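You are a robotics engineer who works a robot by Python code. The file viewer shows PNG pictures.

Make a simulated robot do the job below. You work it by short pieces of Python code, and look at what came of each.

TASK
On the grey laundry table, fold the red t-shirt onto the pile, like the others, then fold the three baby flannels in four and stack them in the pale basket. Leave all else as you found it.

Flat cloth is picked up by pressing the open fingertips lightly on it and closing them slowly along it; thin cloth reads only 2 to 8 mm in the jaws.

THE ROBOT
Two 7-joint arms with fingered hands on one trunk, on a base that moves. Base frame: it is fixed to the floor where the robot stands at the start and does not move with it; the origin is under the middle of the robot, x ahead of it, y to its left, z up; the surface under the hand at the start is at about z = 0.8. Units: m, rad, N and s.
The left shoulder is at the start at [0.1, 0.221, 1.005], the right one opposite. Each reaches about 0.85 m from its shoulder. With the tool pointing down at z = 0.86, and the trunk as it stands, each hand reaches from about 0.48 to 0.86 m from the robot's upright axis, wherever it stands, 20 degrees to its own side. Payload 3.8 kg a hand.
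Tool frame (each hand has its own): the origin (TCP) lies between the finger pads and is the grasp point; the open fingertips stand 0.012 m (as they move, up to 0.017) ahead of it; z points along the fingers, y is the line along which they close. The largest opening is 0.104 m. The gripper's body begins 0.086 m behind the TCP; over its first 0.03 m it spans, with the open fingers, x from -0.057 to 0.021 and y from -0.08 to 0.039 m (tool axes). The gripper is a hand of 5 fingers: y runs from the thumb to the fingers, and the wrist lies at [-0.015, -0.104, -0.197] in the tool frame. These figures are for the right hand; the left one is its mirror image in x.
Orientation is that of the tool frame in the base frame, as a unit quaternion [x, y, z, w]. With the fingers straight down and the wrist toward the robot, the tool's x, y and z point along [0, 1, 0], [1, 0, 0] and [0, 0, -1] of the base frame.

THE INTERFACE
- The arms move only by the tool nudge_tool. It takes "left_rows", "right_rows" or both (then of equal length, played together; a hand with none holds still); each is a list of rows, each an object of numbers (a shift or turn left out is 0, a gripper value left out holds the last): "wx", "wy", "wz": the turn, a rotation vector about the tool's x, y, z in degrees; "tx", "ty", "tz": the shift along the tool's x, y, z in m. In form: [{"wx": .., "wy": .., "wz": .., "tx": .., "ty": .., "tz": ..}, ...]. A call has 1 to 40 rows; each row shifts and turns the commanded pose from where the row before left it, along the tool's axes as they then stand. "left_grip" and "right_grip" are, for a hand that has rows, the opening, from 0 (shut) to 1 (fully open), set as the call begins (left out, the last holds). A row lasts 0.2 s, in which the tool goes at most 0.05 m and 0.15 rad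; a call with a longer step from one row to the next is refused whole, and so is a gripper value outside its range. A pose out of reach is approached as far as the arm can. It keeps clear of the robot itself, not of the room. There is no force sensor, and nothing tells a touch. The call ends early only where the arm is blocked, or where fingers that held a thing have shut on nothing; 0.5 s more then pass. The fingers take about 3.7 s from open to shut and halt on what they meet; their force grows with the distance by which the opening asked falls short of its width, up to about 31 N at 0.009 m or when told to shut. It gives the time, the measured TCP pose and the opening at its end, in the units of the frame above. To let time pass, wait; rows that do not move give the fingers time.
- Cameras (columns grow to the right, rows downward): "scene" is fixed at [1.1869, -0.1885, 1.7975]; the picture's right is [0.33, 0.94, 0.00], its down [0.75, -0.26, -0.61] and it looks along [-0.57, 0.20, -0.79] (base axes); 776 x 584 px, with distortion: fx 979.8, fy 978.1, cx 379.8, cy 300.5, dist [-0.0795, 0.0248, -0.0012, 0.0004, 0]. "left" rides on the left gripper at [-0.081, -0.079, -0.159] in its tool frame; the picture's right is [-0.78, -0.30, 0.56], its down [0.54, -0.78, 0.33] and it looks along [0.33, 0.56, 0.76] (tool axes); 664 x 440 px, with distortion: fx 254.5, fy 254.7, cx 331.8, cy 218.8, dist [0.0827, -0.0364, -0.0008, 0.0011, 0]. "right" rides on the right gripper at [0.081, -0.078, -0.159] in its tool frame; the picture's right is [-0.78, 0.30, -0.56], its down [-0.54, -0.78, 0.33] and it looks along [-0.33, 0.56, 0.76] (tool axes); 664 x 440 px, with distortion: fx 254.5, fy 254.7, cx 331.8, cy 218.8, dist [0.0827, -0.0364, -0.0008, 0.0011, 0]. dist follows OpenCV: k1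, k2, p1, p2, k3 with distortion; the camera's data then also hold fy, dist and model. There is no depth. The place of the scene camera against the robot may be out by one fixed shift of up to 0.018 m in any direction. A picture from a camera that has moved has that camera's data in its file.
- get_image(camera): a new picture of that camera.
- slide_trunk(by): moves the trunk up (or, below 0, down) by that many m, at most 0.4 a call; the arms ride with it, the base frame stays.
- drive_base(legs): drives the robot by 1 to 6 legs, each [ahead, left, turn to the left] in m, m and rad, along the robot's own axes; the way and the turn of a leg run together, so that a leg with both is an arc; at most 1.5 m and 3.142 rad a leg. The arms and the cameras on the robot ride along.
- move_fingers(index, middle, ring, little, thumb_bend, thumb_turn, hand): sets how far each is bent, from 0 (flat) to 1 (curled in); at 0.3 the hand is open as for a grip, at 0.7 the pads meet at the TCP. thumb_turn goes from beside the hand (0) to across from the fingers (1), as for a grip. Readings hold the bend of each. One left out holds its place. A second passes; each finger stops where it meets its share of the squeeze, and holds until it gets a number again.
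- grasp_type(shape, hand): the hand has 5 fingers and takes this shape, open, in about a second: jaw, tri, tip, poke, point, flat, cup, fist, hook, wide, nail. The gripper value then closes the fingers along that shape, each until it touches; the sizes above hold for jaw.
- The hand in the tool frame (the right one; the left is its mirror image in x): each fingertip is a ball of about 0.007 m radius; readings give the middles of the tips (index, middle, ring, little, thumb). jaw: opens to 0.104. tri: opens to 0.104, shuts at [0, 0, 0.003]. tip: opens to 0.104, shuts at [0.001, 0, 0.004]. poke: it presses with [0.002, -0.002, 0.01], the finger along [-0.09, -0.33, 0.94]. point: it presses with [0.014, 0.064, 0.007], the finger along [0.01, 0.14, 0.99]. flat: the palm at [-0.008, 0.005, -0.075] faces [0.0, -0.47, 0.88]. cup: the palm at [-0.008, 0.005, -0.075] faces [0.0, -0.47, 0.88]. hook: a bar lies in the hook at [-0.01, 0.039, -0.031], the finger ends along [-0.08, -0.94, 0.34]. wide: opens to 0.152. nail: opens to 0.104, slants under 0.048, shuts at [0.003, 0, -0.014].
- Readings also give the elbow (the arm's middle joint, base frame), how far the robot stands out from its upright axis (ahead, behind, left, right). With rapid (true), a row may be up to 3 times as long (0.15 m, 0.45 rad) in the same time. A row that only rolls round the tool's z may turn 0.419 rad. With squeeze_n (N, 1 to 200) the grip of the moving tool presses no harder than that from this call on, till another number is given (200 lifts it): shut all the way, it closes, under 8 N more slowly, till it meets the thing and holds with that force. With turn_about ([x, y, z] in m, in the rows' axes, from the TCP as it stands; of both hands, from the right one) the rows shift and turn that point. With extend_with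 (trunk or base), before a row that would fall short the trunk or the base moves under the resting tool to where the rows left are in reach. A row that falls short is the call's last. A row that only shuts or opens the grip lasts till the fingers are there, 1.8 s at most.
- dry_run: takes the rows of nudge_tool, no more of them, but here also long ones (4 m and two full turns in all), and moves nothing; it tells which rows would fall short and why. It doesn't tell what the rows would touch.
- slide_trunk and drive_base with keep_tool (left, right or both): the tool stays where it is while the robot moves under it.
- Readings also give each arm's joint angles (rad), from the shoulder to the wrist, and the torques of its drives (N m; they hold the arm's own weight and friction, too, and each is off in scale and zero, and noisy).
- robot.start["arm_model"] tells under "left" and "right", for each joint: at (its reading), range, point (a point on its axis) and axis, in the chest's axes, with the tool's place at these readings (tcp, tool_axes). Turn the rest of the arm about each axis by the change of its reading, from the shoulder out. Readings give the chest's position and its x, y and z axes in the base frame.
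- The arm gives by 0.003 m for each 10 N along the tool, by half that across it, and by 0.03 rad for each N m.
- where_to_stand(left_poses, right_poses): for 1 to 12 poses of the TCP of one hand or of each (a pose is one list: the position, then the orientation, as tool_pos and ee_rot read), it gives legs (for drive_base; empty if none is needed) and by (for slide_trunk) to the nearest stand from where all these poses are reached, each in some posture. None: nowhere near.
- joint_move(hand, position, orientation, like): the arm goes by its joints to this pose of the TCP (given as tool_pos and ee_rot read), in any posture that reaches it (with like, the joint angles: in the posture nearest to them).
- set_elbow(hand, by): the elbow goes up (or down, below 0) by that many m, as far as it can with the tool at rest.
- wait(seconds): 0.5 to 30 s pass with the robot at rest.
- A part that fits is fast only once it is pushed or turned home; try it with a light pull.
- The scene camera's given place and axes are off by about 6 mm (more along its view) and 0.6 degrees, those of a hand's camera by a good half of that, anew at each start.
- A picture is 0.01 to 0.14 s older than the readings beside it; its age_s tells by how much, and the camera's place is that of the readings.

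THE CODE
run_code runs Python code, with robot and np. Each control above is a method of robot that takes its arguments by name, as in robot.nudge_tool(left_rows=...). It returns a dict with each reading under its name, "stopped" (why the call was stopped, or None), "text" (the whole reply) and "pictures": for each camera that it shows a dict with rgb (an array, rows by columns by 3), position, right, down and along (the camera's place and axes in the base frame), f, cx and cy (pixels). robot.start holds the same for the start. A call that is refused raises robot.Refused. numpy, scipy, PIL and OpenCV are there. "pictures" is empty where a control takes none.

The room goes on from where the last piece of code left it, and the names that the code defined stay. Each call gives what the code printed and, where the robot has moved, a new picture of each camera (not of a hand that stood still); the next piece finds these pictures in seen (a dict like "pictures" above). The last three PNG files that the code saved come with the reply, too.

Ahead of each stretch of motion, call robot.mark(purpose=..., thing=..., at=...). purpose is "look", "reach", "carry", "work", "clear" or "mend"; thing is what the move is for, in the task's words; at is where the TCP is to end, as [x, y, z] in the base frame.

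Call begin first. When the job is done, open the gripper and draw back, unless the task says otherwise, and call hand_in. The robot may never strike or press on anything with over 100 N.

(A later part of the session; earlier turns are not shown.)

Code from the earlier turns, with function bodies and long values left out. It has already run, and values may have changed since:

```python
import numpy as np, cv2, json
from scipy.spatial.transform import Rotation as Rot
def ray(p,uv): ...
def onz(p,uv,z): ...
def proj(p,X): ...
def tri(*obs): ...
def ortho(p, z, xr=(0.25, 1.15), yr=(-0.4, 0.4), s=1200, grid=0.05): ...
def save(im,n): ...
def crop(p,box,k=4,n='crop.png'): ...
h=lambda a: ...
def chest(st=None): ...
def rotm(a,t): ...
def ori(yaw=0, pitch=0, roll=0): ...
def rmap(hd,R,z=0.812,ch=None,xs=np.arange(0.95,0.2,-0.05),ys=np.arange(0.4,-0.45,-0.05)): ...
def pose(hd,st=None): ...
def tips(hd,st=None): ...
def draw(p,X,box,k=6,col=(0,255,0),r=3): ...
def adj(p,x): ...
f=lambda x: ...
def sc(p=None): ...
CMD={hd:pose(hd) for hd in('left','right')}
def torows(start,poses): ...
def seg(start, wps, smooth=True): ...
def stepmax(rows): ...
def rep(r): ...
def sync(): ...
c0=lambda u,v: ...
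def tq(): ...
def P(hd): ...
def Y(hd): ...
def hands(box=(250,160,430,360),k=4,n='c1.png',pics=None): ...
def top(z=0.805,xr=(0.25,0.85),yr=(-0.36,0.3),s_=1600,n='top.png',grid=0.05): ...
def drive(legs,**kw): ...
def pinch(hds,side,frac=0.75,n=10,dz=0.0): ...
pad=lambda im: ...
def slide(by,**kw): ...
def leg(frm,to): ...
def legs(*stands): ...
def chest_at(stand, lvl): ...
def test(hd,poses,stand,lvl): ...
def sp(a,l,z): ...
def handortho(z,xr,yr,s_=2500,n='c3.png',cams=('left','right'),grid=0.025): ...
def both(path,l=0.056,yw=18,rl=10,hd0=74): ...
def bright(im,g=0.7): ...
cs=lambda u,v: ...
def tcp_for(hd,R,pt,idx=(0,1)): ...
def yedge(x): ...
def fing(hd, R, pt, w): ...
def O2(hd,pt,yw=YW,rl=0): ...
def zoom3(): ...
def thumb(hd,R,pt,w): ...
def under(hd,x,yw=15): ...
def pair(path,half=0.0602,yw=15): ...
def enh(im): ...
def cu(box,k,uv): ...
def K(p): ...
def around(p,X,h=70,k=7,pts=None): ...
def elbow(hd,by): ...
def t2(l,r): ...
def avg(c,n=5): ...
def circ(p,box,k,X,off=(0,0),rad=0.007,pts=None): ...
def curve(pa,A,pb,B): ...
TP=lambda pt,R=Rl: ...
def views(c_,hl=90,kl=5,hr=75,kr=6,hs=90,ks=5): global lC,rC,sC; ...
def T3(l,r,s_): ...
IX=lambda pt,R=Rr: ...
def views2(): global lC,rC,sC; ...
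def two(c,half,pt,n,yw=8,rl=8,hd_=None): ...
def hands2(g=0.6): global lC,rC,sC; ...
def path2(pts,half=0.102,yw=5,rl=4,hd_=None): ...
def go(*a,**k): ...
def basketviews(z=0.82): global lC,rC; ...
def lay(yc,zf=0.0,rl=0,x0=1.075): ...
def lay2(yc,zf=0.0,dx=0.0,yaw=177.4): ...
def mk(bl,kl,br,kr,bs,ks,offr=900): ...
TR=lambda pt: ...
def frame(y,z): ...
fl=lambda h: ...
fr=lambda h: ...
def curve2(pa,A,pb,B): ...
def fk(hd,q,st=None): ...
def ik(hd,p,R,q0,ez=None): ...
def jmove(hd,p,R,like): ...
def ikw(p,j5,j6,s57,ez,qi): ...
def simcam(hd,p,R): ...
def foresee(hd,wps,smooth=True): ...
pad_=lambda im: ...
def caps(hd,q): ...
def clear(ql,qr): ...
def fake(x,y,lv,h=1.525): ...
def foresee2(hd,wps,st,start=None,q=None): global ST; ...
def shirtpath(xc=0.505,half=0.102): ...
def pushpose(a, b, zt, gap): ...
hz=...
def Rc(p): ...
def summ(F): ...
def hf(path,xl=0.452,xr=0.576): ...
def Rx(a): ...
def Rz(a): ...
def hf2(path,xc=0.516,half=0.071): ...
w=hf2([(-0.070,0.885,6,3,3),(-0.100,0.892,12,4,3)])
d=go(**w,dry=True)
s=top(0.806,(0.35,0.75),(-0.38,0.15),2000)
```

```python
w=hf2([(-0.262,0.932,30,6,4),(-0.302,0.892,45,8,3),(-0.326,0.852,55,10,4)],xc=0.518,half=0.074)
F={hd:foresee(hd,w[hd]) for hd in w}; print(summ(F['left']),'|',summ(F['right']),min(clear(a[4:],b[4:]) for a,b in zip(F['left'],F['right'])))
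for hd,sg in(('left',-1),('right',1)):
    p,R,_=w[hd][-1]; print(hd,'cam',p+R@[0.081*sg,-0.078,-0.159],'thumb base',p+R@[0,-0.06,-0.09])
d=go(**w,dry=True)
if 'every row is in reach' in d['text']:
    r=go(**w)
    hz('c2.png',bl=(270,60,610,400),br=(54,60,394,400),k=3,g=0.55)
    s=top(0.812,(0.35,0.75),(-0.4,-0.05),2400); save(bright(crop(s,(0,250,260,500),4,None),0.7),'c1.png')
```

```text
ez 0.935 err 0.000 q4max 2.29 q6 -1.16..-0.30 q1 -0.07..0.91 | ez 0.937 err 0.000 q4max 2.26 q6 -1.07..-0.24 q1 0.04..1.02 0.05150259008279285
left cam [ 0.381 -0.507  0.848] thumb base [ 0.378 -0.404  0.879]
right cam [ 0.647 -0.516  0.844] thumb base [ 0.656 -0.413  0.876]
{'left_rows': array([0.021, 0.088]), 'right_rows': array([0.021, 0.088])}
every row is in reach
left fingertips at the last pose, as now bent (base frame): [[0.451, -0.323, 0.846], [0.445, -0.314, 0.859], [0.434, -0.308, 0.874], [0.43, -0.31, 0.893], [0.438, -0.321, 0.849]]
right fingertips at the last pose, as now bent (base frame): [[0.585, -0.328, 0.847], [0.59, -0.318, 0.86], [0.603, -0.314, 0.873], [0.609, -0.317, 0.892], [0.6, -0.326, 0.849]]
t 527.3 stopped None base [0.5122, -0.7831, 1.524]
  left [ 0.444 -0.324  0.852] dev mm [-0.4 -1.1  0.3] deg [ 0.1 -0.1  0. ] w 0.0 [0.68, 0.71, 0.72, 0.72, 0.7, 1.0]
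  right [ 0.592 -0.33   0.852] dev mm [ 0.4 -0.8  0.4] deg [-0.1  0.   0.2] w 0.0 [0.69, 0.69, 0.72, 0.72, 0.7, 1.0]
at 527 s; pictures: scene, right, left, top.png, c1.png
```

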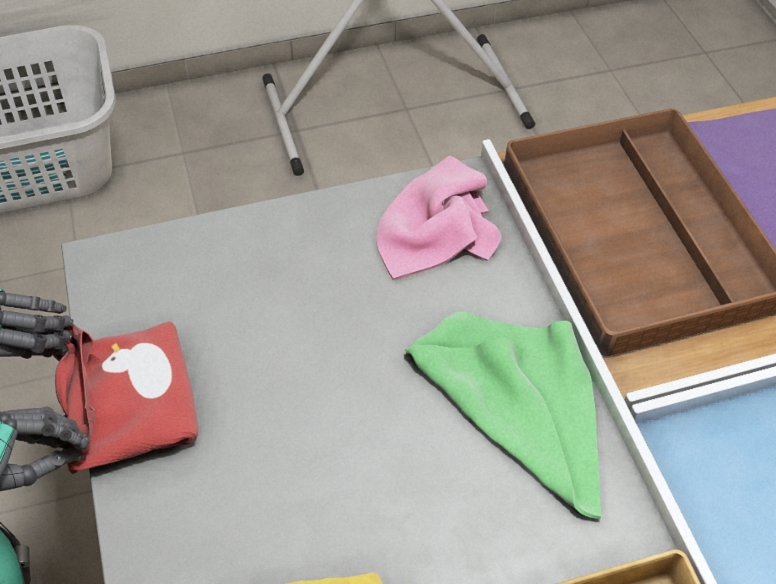

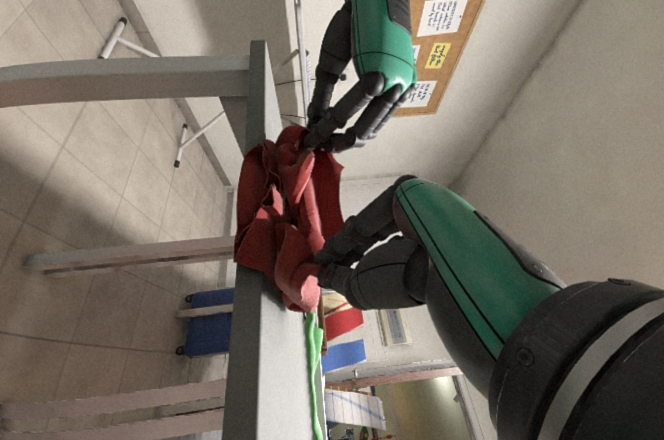

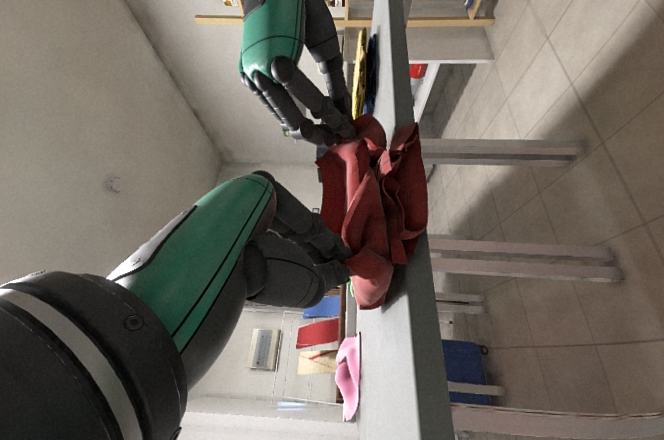

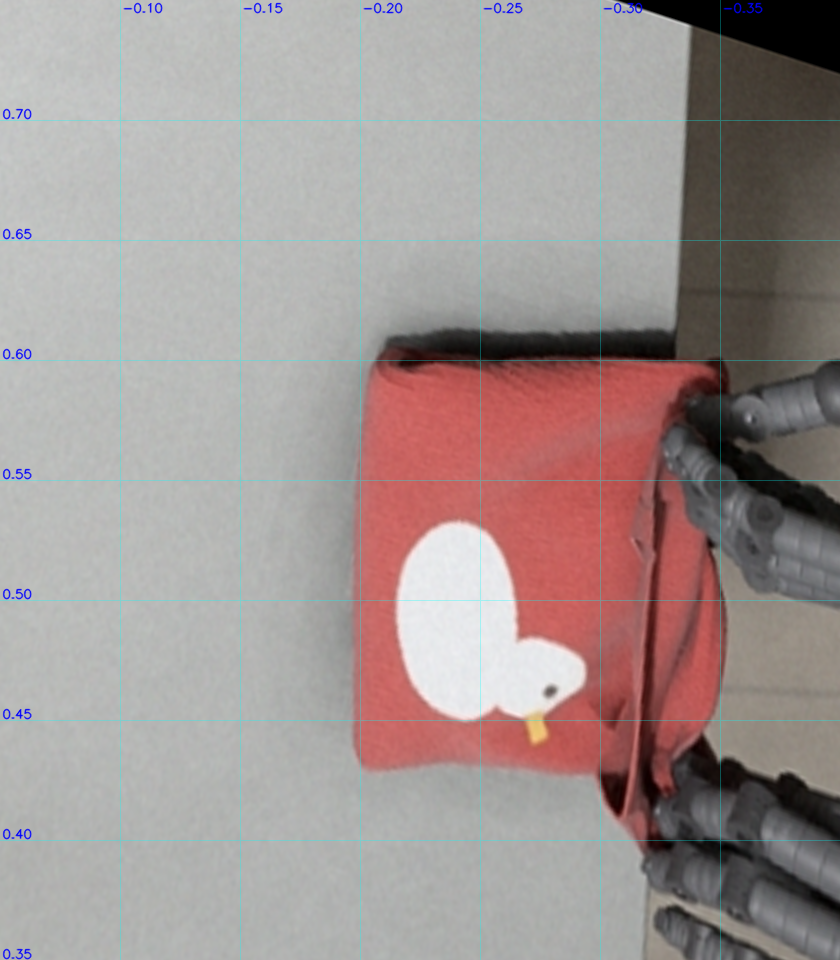

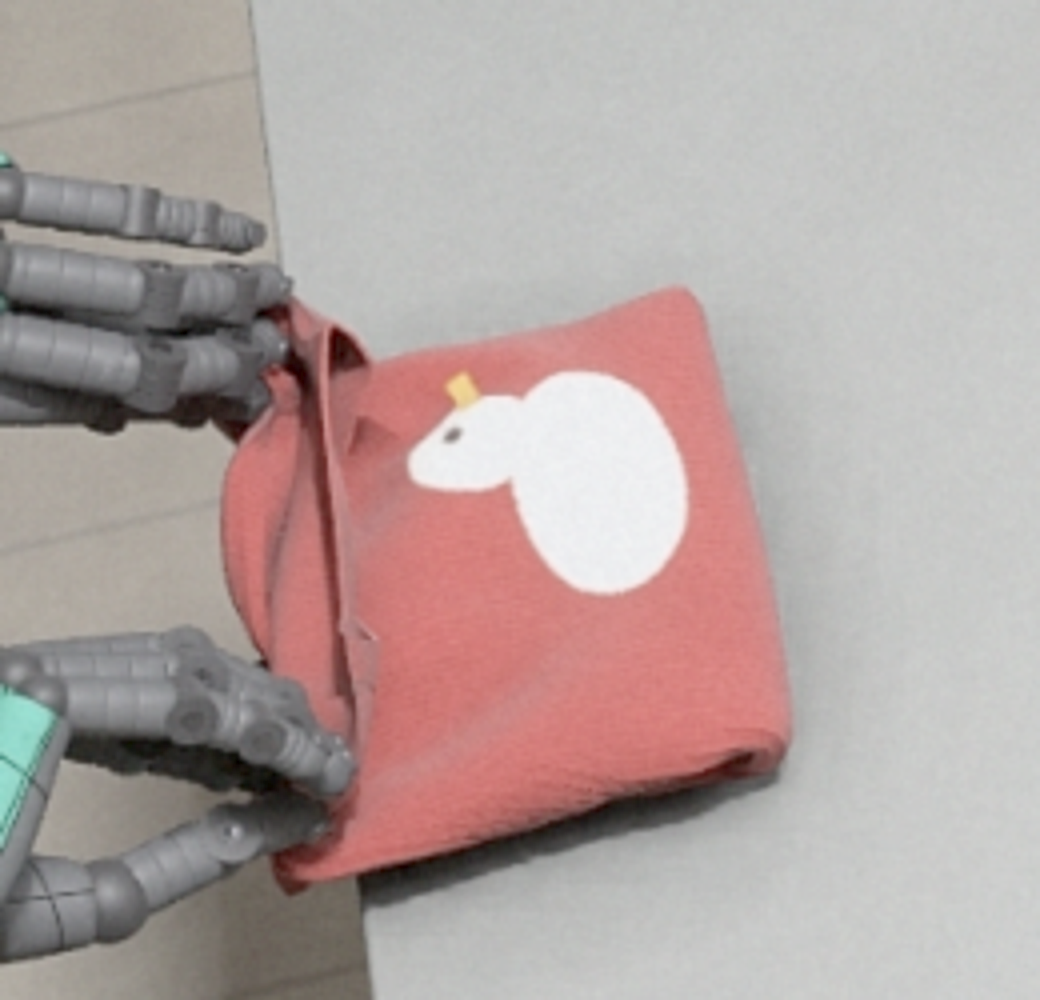

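```python
l_=avg('left',4); r_=avg('right',4); HL,HR=l_,r_
a=np.rot90(bright(crop(l_,(290,90,450,330),6,None),0.5),-1); b=np.rot90(bright(crop(r_,(210,100,370,340),6,None),0.5),1)
save(np.ascontiguousarray(a),'c1.png'); save(np.ascontiguousarray(b),'c2.png')
print(l_['position'],r_['position'])
def frontview(p,y,xr=(0.40,0.64),zr=(0.74,0.91),s_=4000):
    xs=np.arange(xr[0],xr[1],1/s_); zs=np.arange(zr[1],zr[0],-1/s_); X,Z=np.meshgrid(xs,zs)
    uv=proj(p,np.c_[X.ravel(),np.full(X.size,y),Z.ravel()]).reshape(*X.shape,2).astype(np.float32)
    im=np.ascontiguousarray(bright(cv2.remap(np.asarray(p['rgb']).astype(np.uint8),uv[...,0],uv[...,1],cv2.INTER_CUBIC),0.5))
    for x in np.arange(np.ceil(xr[0]*50)/50,xr[1],0.02): u=int((x-xr[0])*s_); cv2.line(im,(u,0),(u,12),(0,255,255),1); cv2.putText(im,'%.2f'%x,(u,24),0,0.4,(255,255,0),1)
    for z in np.arange(np.ceil(zr[0]*50)/50,zr[1],0.02): v=int((zr[1]-z)*s_); cv2.line(im,(0,v),(im.shape[1],v),(0,255,255),1); cv2.putText(im,'%.2f'%z,(0,v-2),0,0.4,(255,255,0),1)
    return im
save(np.hstack([frontview(l_,-0.345),frontview(r_,-0.345)]),'c3.png')
```

```text
[ 0.38  -0.509  0.846] [ 0.649 -0.517  0.844]
at 527 s; pictures: c1.png, c2.png, c3.png
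```

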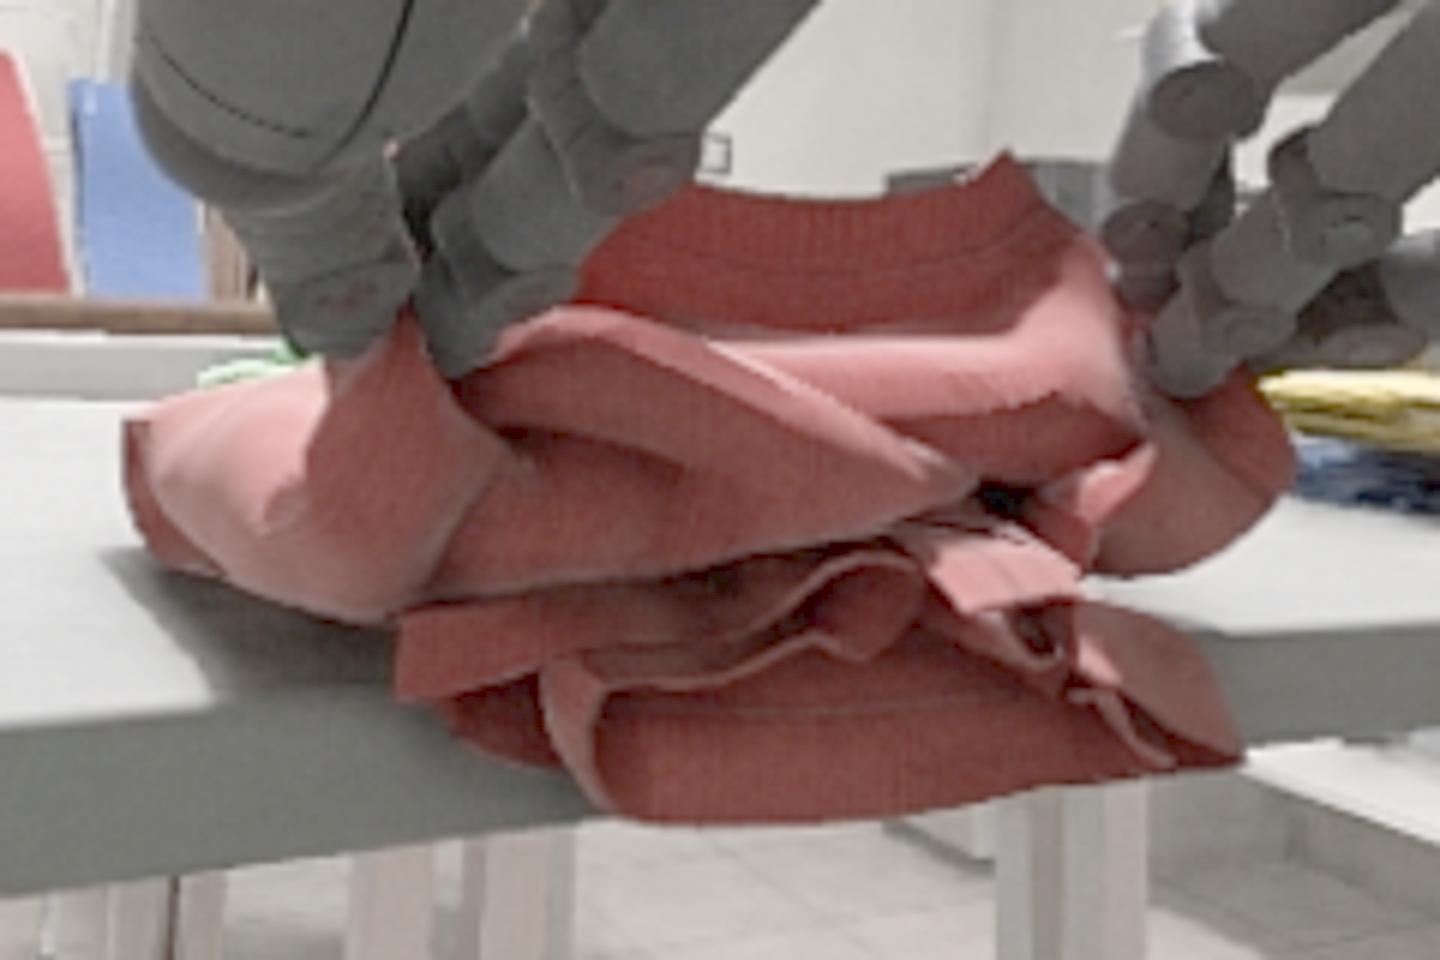

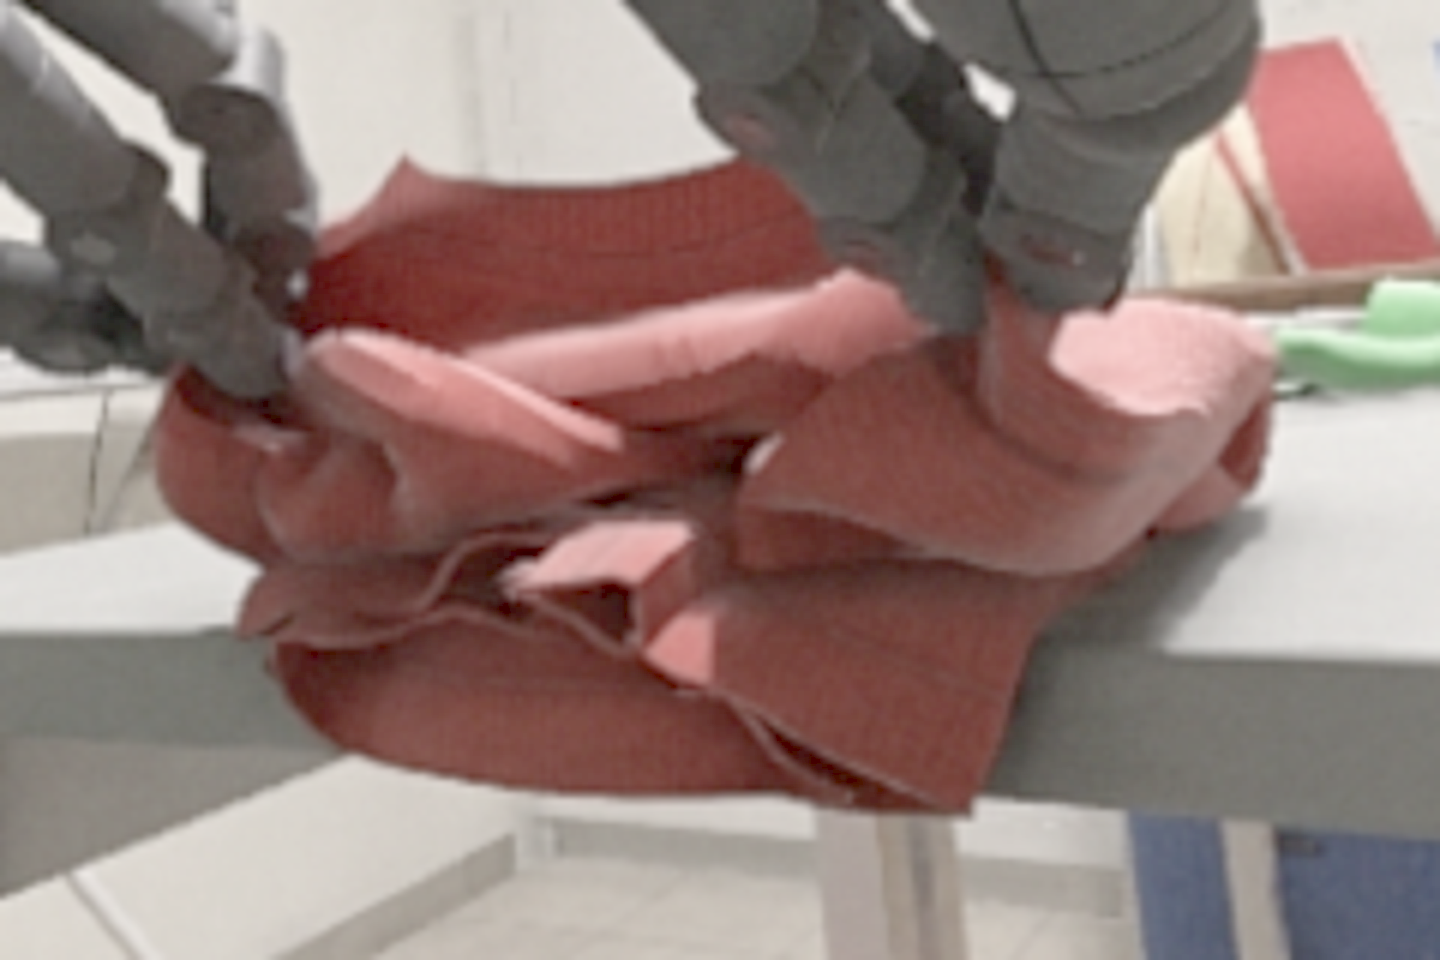

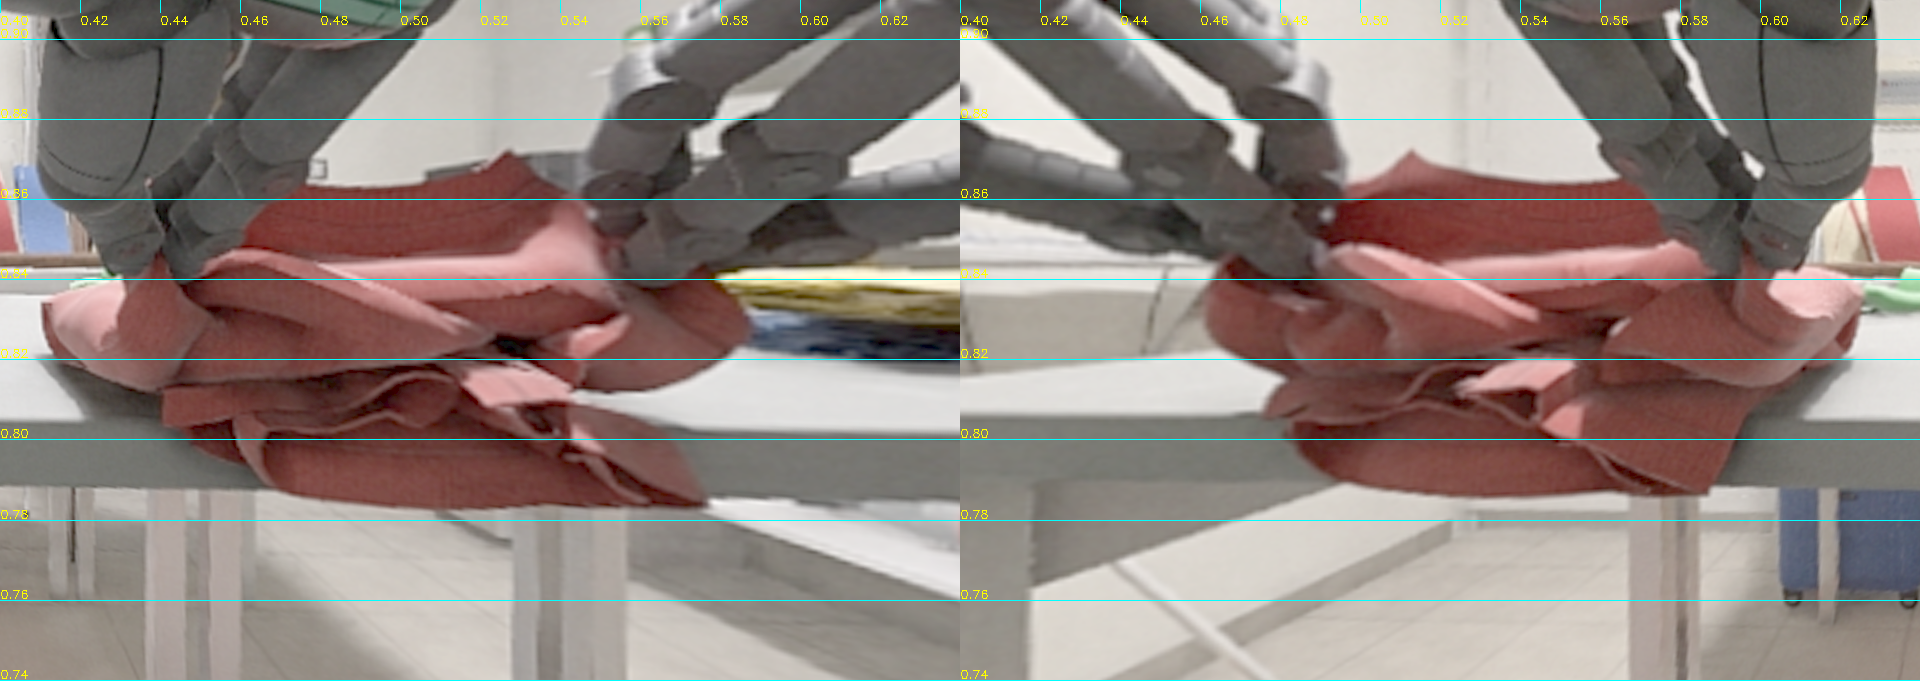

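```python
robot.mark(purpose='clear',thing='red t-shirt, shoulders',at=[0.615,-0.385,0.875])
W={}
for hd in('left','right'):
    p=P(hd)+[0,-0.004,-0.004]-0.007*Y(hd); z=CMD[hd][1][:,2]
    W[hd]=[(p,None,5),(p-0.02*z+[0,-0.003,0],None,2),(p-0.05*z+[0,-0.008,0],None,2)]
F={hd:foresee(hd,W[hd]) for hd in W}; print(summ(F['left']),'|',summ(F['right']))
d=go(**W,dry=True,smooth=False)
if 'every row is in reach' in d['text']:
    r=go(**W,lg=0.026/0.104,rg=0.026/0.104,smooth=False)
    l_=avg('left',2); r_=avg('right',2)
    save(np.hstack([frontview(l_,-0.335),frontview(r_,-0.335)]),'c3.png')
    s=top(0.82,(0.35,0.75),(-0.4,-0.05),2400); save(bright(crop(s,(0,250,260,500),4,None),0.7),'c1.png')
```

```text
ez 0.940 err 0.000 q4max 2.46 q6 -0.29..-0.26 q1 -0.34..-0.05 | ez 0.940 err 0.000 q4max 2.42 q6 -0.23..-0.20 q1 -0.24..0.05
{'left_rows': array([0.017, 0.   ]), 'right_rows': array([0.017, 0.   ])}
every row is in reach
left fingertips at the last pose, as now bent (base frame): [[0.438, -0.377, 0.866], [0.432, -0.369, 0.88], [0.422, -0.363, 0.894], [0.417, -0.365, 0.913], [0.425, -0.375, 0.87]]
right fingertips at the last pose, as now bent (base frame): [[0.597, -0.383, 0.867], [0.602, -0.373, 0.88], [0.615, -0.369, 0.893], [0.621, -0.372, 0.912], [0.611, -0.381, 0.869]]
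t 529.7 stopped None base [0.5122, -0.7831, 1.524]
  left [ 0.431 -0.377  0.873] dev mm [-0.3  0.2  0.9] deg [-0.  -0.1  0.1] w 0.0273 [0.6, 0.6, 0.6, 0.6, 0.59, 1.0]
  right [ 0.604 -0.385  0.873] dev mm [ 0.2 -0.5  1. ] deg [-0.1  0.1  0.1] w 0.0268 [0.6, 0.6, 0.6, 0.6, 0.6, 1.0]
at 531 s; pictures: scene, right, left, c3.png, top.png, c1.png
```

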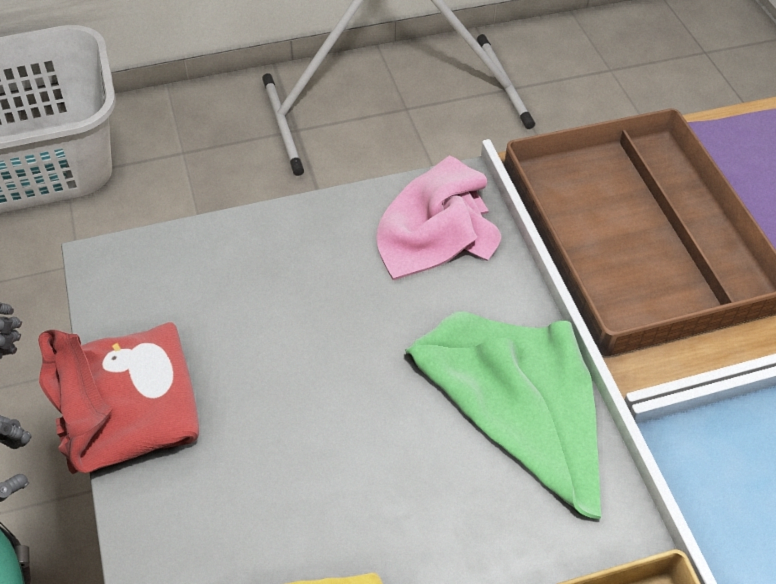

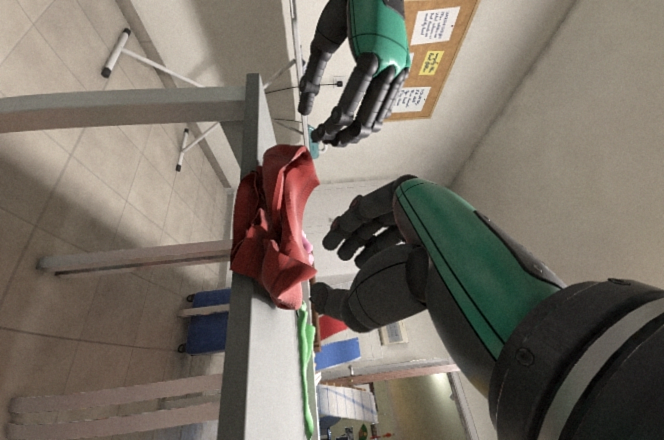

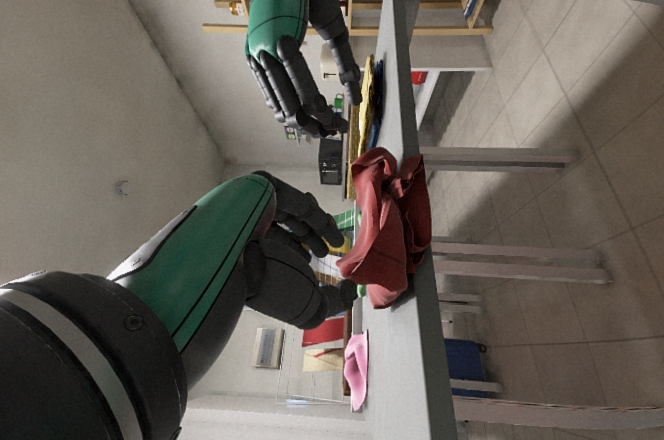

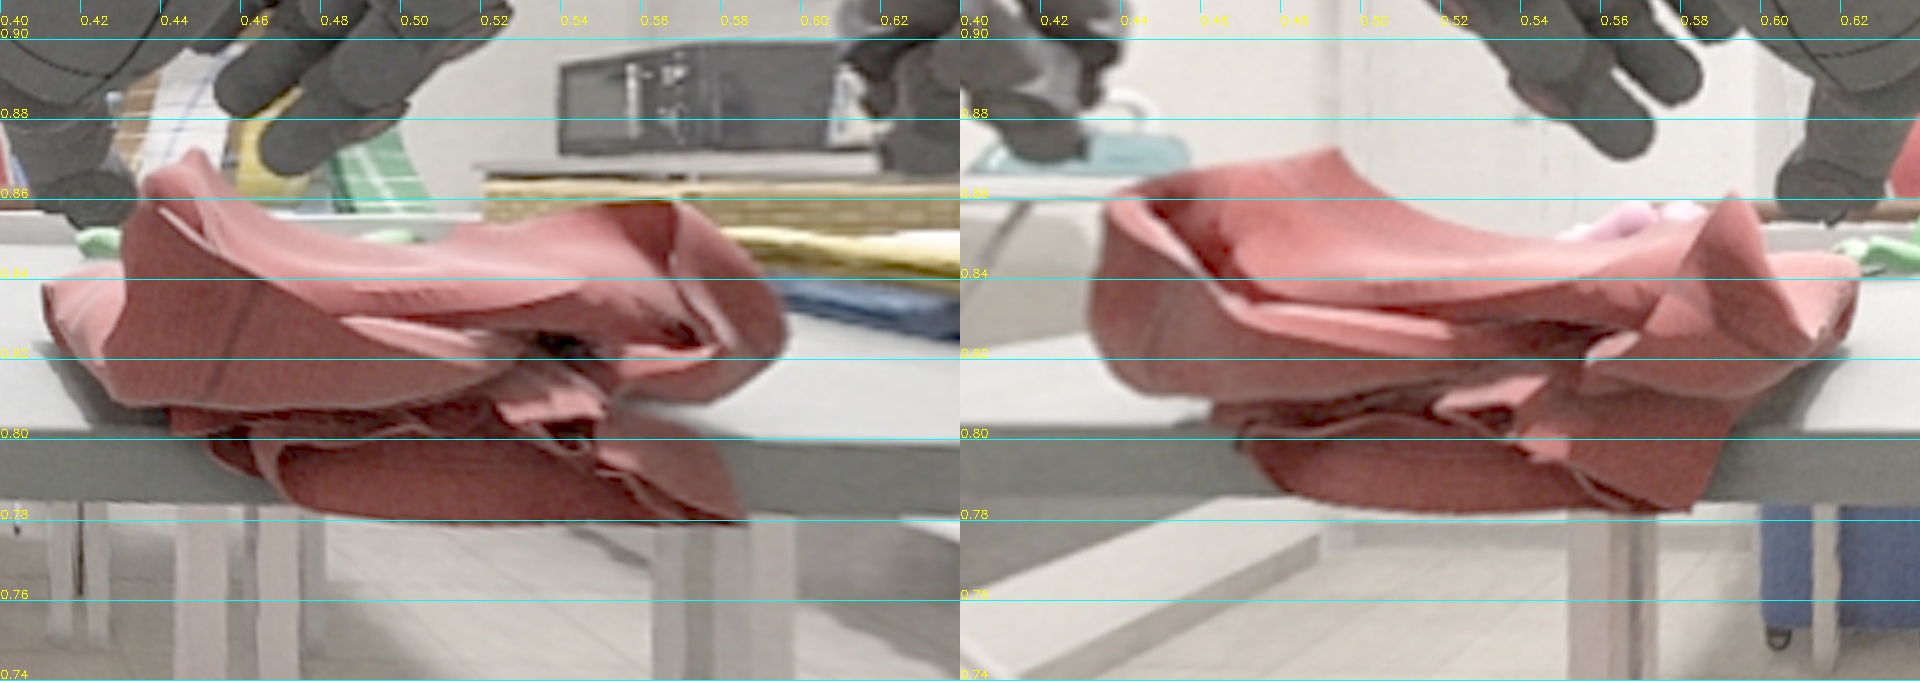

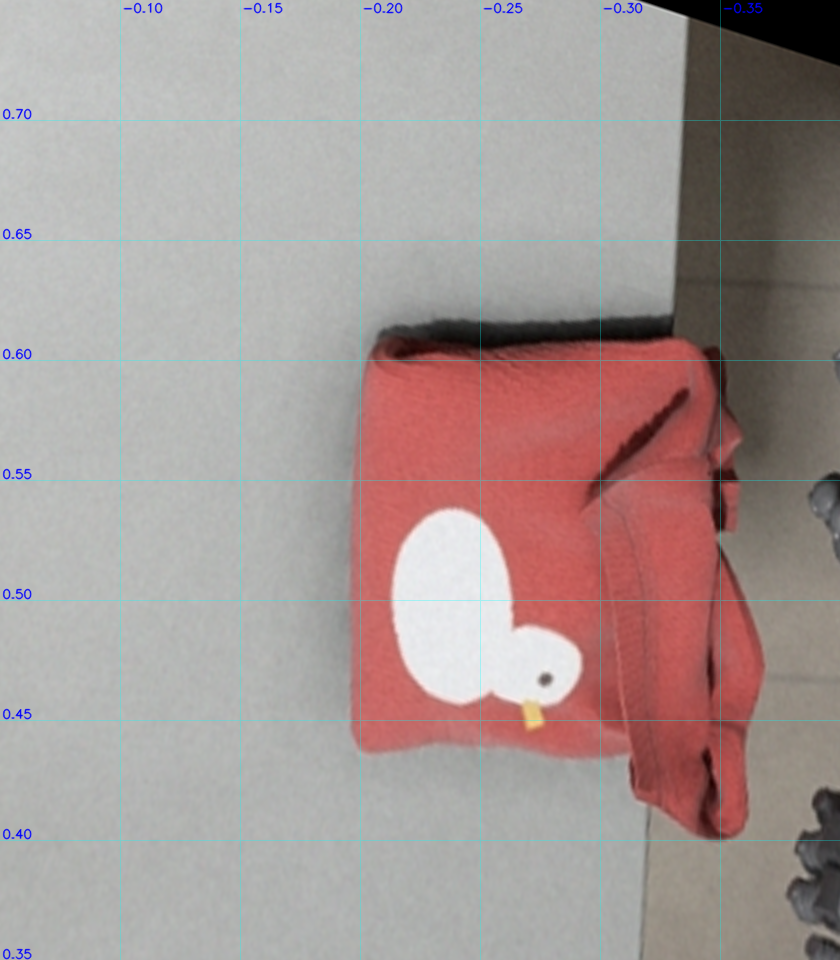

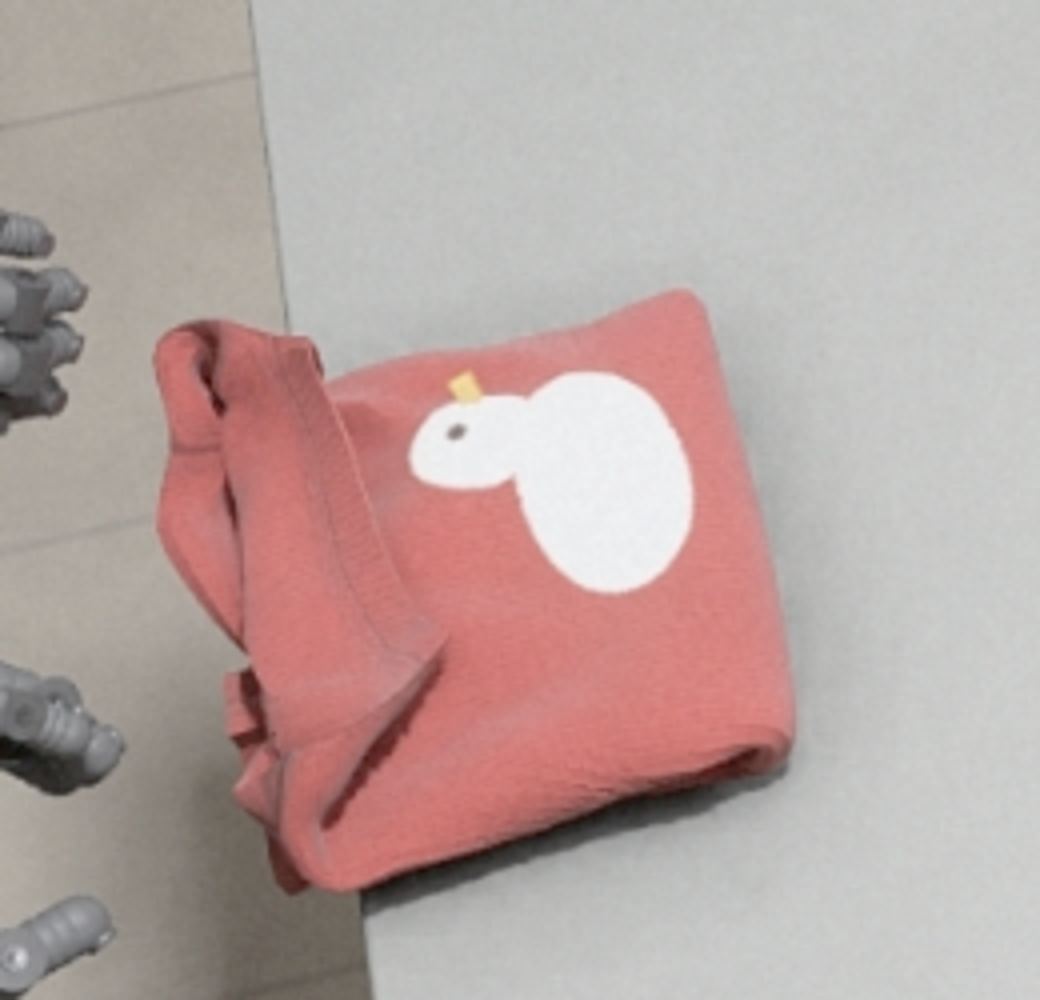

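```python
l_=avg('left',4); r_=avg('right',4); s=sc(avg('scene',4))
def fv2uv(p,px,py,y=-0.335): return proj(p,[[0.40+px/4000,y,0.91-py/4000]])[0]
def sv(px,py): return (px/4-0.375,250+py/4-0.375)
print('left neck pt',tri((l_,fv2uv(l_,195,150)),(r_,fv2uv(r_,1335-960,150))),tri((s,sv(305,340)),(r_,fv2uv(r_,1335-960,150))))
print('left corner',tri((l_,fv2uv(l_,150,175)),(r_,fv2uv(r_,1115-960,197))))
print('right peak',tri((l_,fv2uv(l_,672,202)),(r_,fv2uv(r_,1733-960,195))),tri((s,sv(325,820)),(r_,fv2uv(r_,1733-960,195))))
print('right neck pt',tri((s,sv(445,635)),(l_,fv2uv(l_,455,225))))
print('hem corner',tri((l_,fv2uv(l_,748,524)),(r_,fv2uv(r_,1690-960,510))))
print('fold corners',tri((s,sv(690,292)),(l_,fv2uv(l_,45,288))),tri((s,sv(780,735)),(r_,fv2uv(r_,1855-960,262))))
print('sleeve bulge',onz(s,[sv(160,520)],0.825))
save(np.vstack([frontview(l_,-0.30,s_=6000,zr=(0.79,0.89)),frontview(r_,-0.30,s_=6000,zr=(0.79,0.89))]),'c3.png')
s2=top(0.85,(0.38,0.66),(-0.4,-0.15),3500,grid=0.025)
```

```text
left neck pt (array([ 0.464, -0.293,  0.874]), [0.0003, 0.0003]) (array([ 0.468, -0.305,  0.876]), [0.0051, 0.0051])
left corner (array([ 0.438, -0.334,  0.864]), [0.0027, 0.0027])
right peak (array([ 0.587, -0.313,  0.86 ]), [0.0011, 0.0011]) (array([ 0.599, -0.332,  0.857]), [0.0075, 0.0075])
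right neck pt (array([ 0.55 , -0.287,  0.849]), [0.0048, 0.0048])
hem corner (array([ 0.583, -0.338,  0.782]), [0.0016, 0.0016])
fold corners (array([ 0.438, -0.199,  0.82 ]), [0.0008, 0.0008]) (array([ 0.605, -0.207,  0.833]), [0.0018, 0.0018])
sleeve bulge [[ 0.473 -0.366  0.825]]
at 531 s; pictures: c3.png, top.png
```

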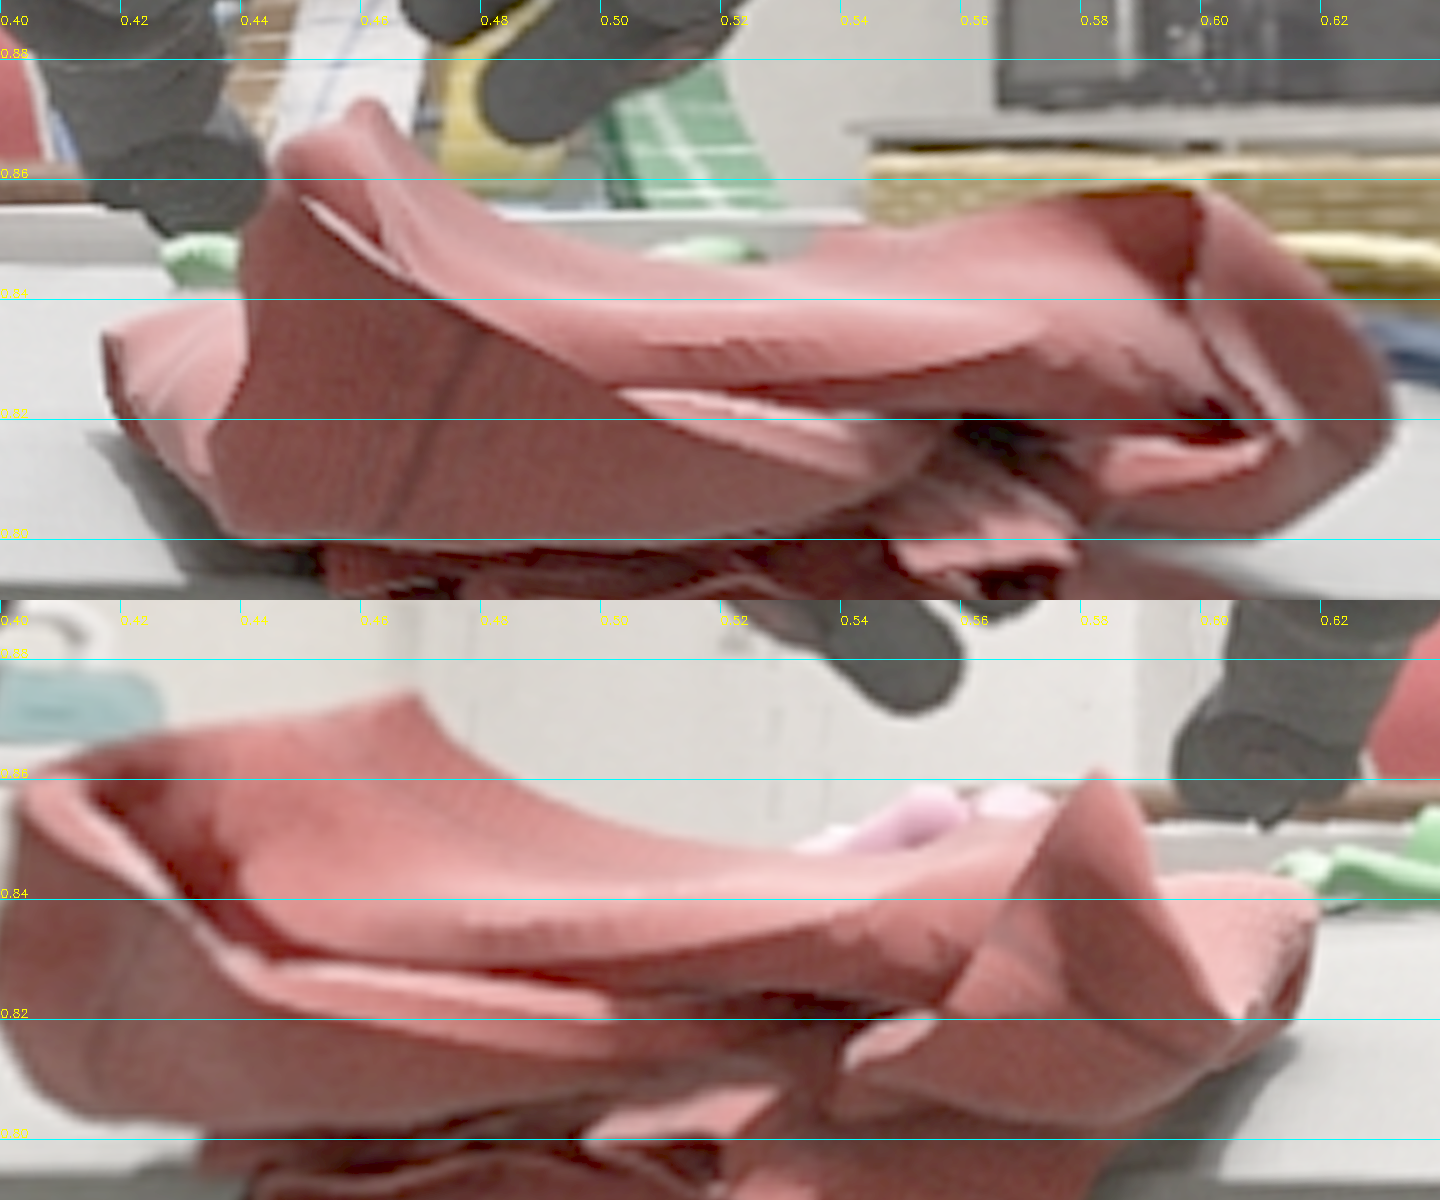

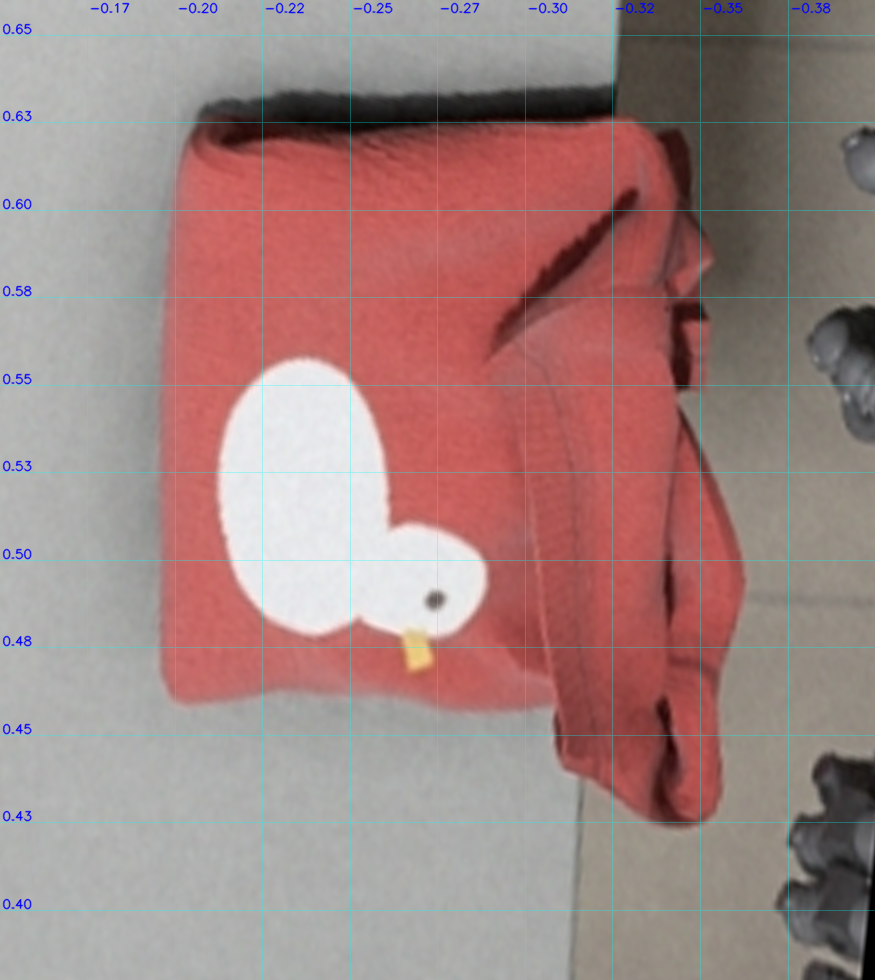

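```python
W0=0.085
def sweep(hd,x,path):
    return [(fing(hd,O2(hd,pt,yw,rl),[x,y,z],W0),O2(hd,pt,yw,rl),n) for y,z,pt,yw,rl,n in path]
XF={'left':0.468,'right':0.570}
pa=[(-0.315,0.925,22,42,18,6),(-0.272,0.895,2,20,5,6),(-0.268,0.868,0,18,4,2)]
pb=[(-0.270,0.844,0,18,4,3),(-0.292,0.845,0,18,4,3),(-0.313,0.858,4,18,4,3),(-0.336,0.865,12,18,4,3),(-0.360,0.857,24,18,3,3),(-0.376,0.84,36,18,2,3)]
A={hd:sweep(hd,XF[hd],pa) for hd in XF}; B={hd:sweep(hd,XF[hd],pb) for hd in XF}
for lv in (0.125,0.16):
    F={hd:foresee2(hd,A[hd]+B[hd],fake(0.5122,-0.7831,lv)) for hd in XF}
    print(lv,summ(F['left']),'|',summ(F['right'])); print(F['left'][::3]); 
F={hd:foresee(hd,A[hd]+B[hd]) for hd in XF}
print(np.round([clear(a[4:],b[4:]) for a,b in zip(F['left'],F['right'])],3))
d=go(left=A['left']+B['left'],right=A['right']+B['right'],dry=True)
```

```text
0.125 ez 0.877 err 0.054 q4max 2.51 q6 -1.47..-0.37 q1 -0.60..0.62 | ez 0.929 err 0.000 q4max 2.49 q6 -1.50..-0.37 q1 -0.12..0.70
[[ 0.063 -0.753  0.969  0.    -0.25   0.925 -0.259  2.493  0.39  -0.409 -0.432]
 [ 0.054 -0.692  0.98   0.     0.071  0.991 -0.245  2.395  1.028 -0.672 -0.198]
 [ 0.073 -0.656  0.966  0.     0.28   0.903 -0.3    2.26   1.185 -0.906  0.078]
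 [ 0.107 -0.611  0.949  0.     0.491  0.76  -0.475  2.269  0.794 -1.24   0.443]
 [ 0.14  -0.58   0.941  0.     0.618  0.639 -0.624  2.203  0.583 -1.473  0.603]
 [ 0.141 -0.59   0.934  0.     0.571  0.637 -0.665  2.162  0.518 -1.415  0.613]
 [ 0.135 -0.599  0.932  0.     0.535  0.657 -0.668  2.209  0.498 -1.416  0.636]
 [ 0.123 -0.615  0.933  0.     0.468  0.704 -0.66   2.321  0.446 -1.402  0.683]
 [ 0.104 -0.647  0.936  0.     0.331  0.783 -0.656  2.447  0.295 -1.286  0.752]
 [ 0.283 -0.832  0.877  0.054 -0.346  0.046 -0.277  2.513  0.056 -1.05  -0.093]
 [ 0.203 -0.871  0.914  0.    -0.541  0.326 -0.336  2.472 -0.194 -0.533  0.269]]
0.16 ez 0.952 err 0.000 q4max 2.44 q6 -1.40..-0.35 q1 -0.37..0.54 | ez 0.950 err 0.000 q4max 2.40 q6 -1.42..-0.30 q1 -0.15..0.62
[[ 0.069 -0.758  0.989  0.    -0.24   0.903 -0.333  2.399  0.373 -0.345 -0.457]
 [ 0.056 -0.698  1.006  0.     0.067  0.989 -0.336  2.318  1.019 -0.598 -0.243]
 [ 0.074 -0.666  0.991  0.     0.252  0.897 -0.367  2.189  1.18  -0.838  0.021]
 [ 0.11  -0.627  0.97   0.     0.426  0.745 -0.502  2.206  0.758 -1.168  0.404]
 [ 0.144 -0.598  0.96   0.     0.54   0.621 -0.633  2.141  0.538 -1.399  0.568]
 [ 0.146 -0.607  0.954  0.     0.499  0.613 -0.671  2.091  0.477 -1.342  0.577]
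 [ 0.141 -0.616  0.952  0.     0.462  0.632 -0.675  2.137  0.456 -1.342  0.6  ]
 [ 0.128 -0.634  0.953  0.     0.39   0.68  -0.667  2.249  0.4   -1.325  0.648]
 [ 0.109 -0.667  0.956  0.     0.25   0.754 -0.659  2.37   0.248 -1.206  0.719]
 [ 0.092 -0.719  0.962  0.     0.007  0.82  -0.659  2.443 -0.102 -0.967  0.85 ]
 [ 0.102 -0.784  0.96   0.    -0.281  0.757 -0.61   2.37  -0.623 -0.656  1.068]]
[ 0.091  0.101  0.108  0.108  0.107  0.106  0.105  0.101  0.097  0.091  0.057  0.018  0.008 -0.001 -0.001 -0.001 -0.001 -0.001 -0.001 -0.001  0.001  0.003  0.006  0.01
  0.014  0.019  0.022  0.025  0.028  0.03   0.032  0.033]
{'left_rows': array([0.014, 0.198]), 'right_rows': array([0.014, 0.195])}
left hand would fall short: row 28 (row 28: joint 4 at its end (1 is at the shoulder); short by 0.006 m and 0.035 rad; another posture of the arm reaches the last pose; with extend_with the robot looks for a place from which the rows are in reach)
left fingertips at the last pose, as now bent (base frame): [[0.465, -0.4, 0.823], [0.449, -0.394, 0.823], [0.434, -0.39, 0.825], [0.417, -0.388, 0.836], [0.448, -0.43, 0.8]]
right fingertips at the last pose, as now bent (base frame): [[0.571, -0.401, 0.823], [0.587, -0.396, 0.822], [0.603, -0.394, 0.825], [0.62, -0.393, 0.836], [0.585, -0.432, 0.799]]
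at 531 s; pictures: scene
```

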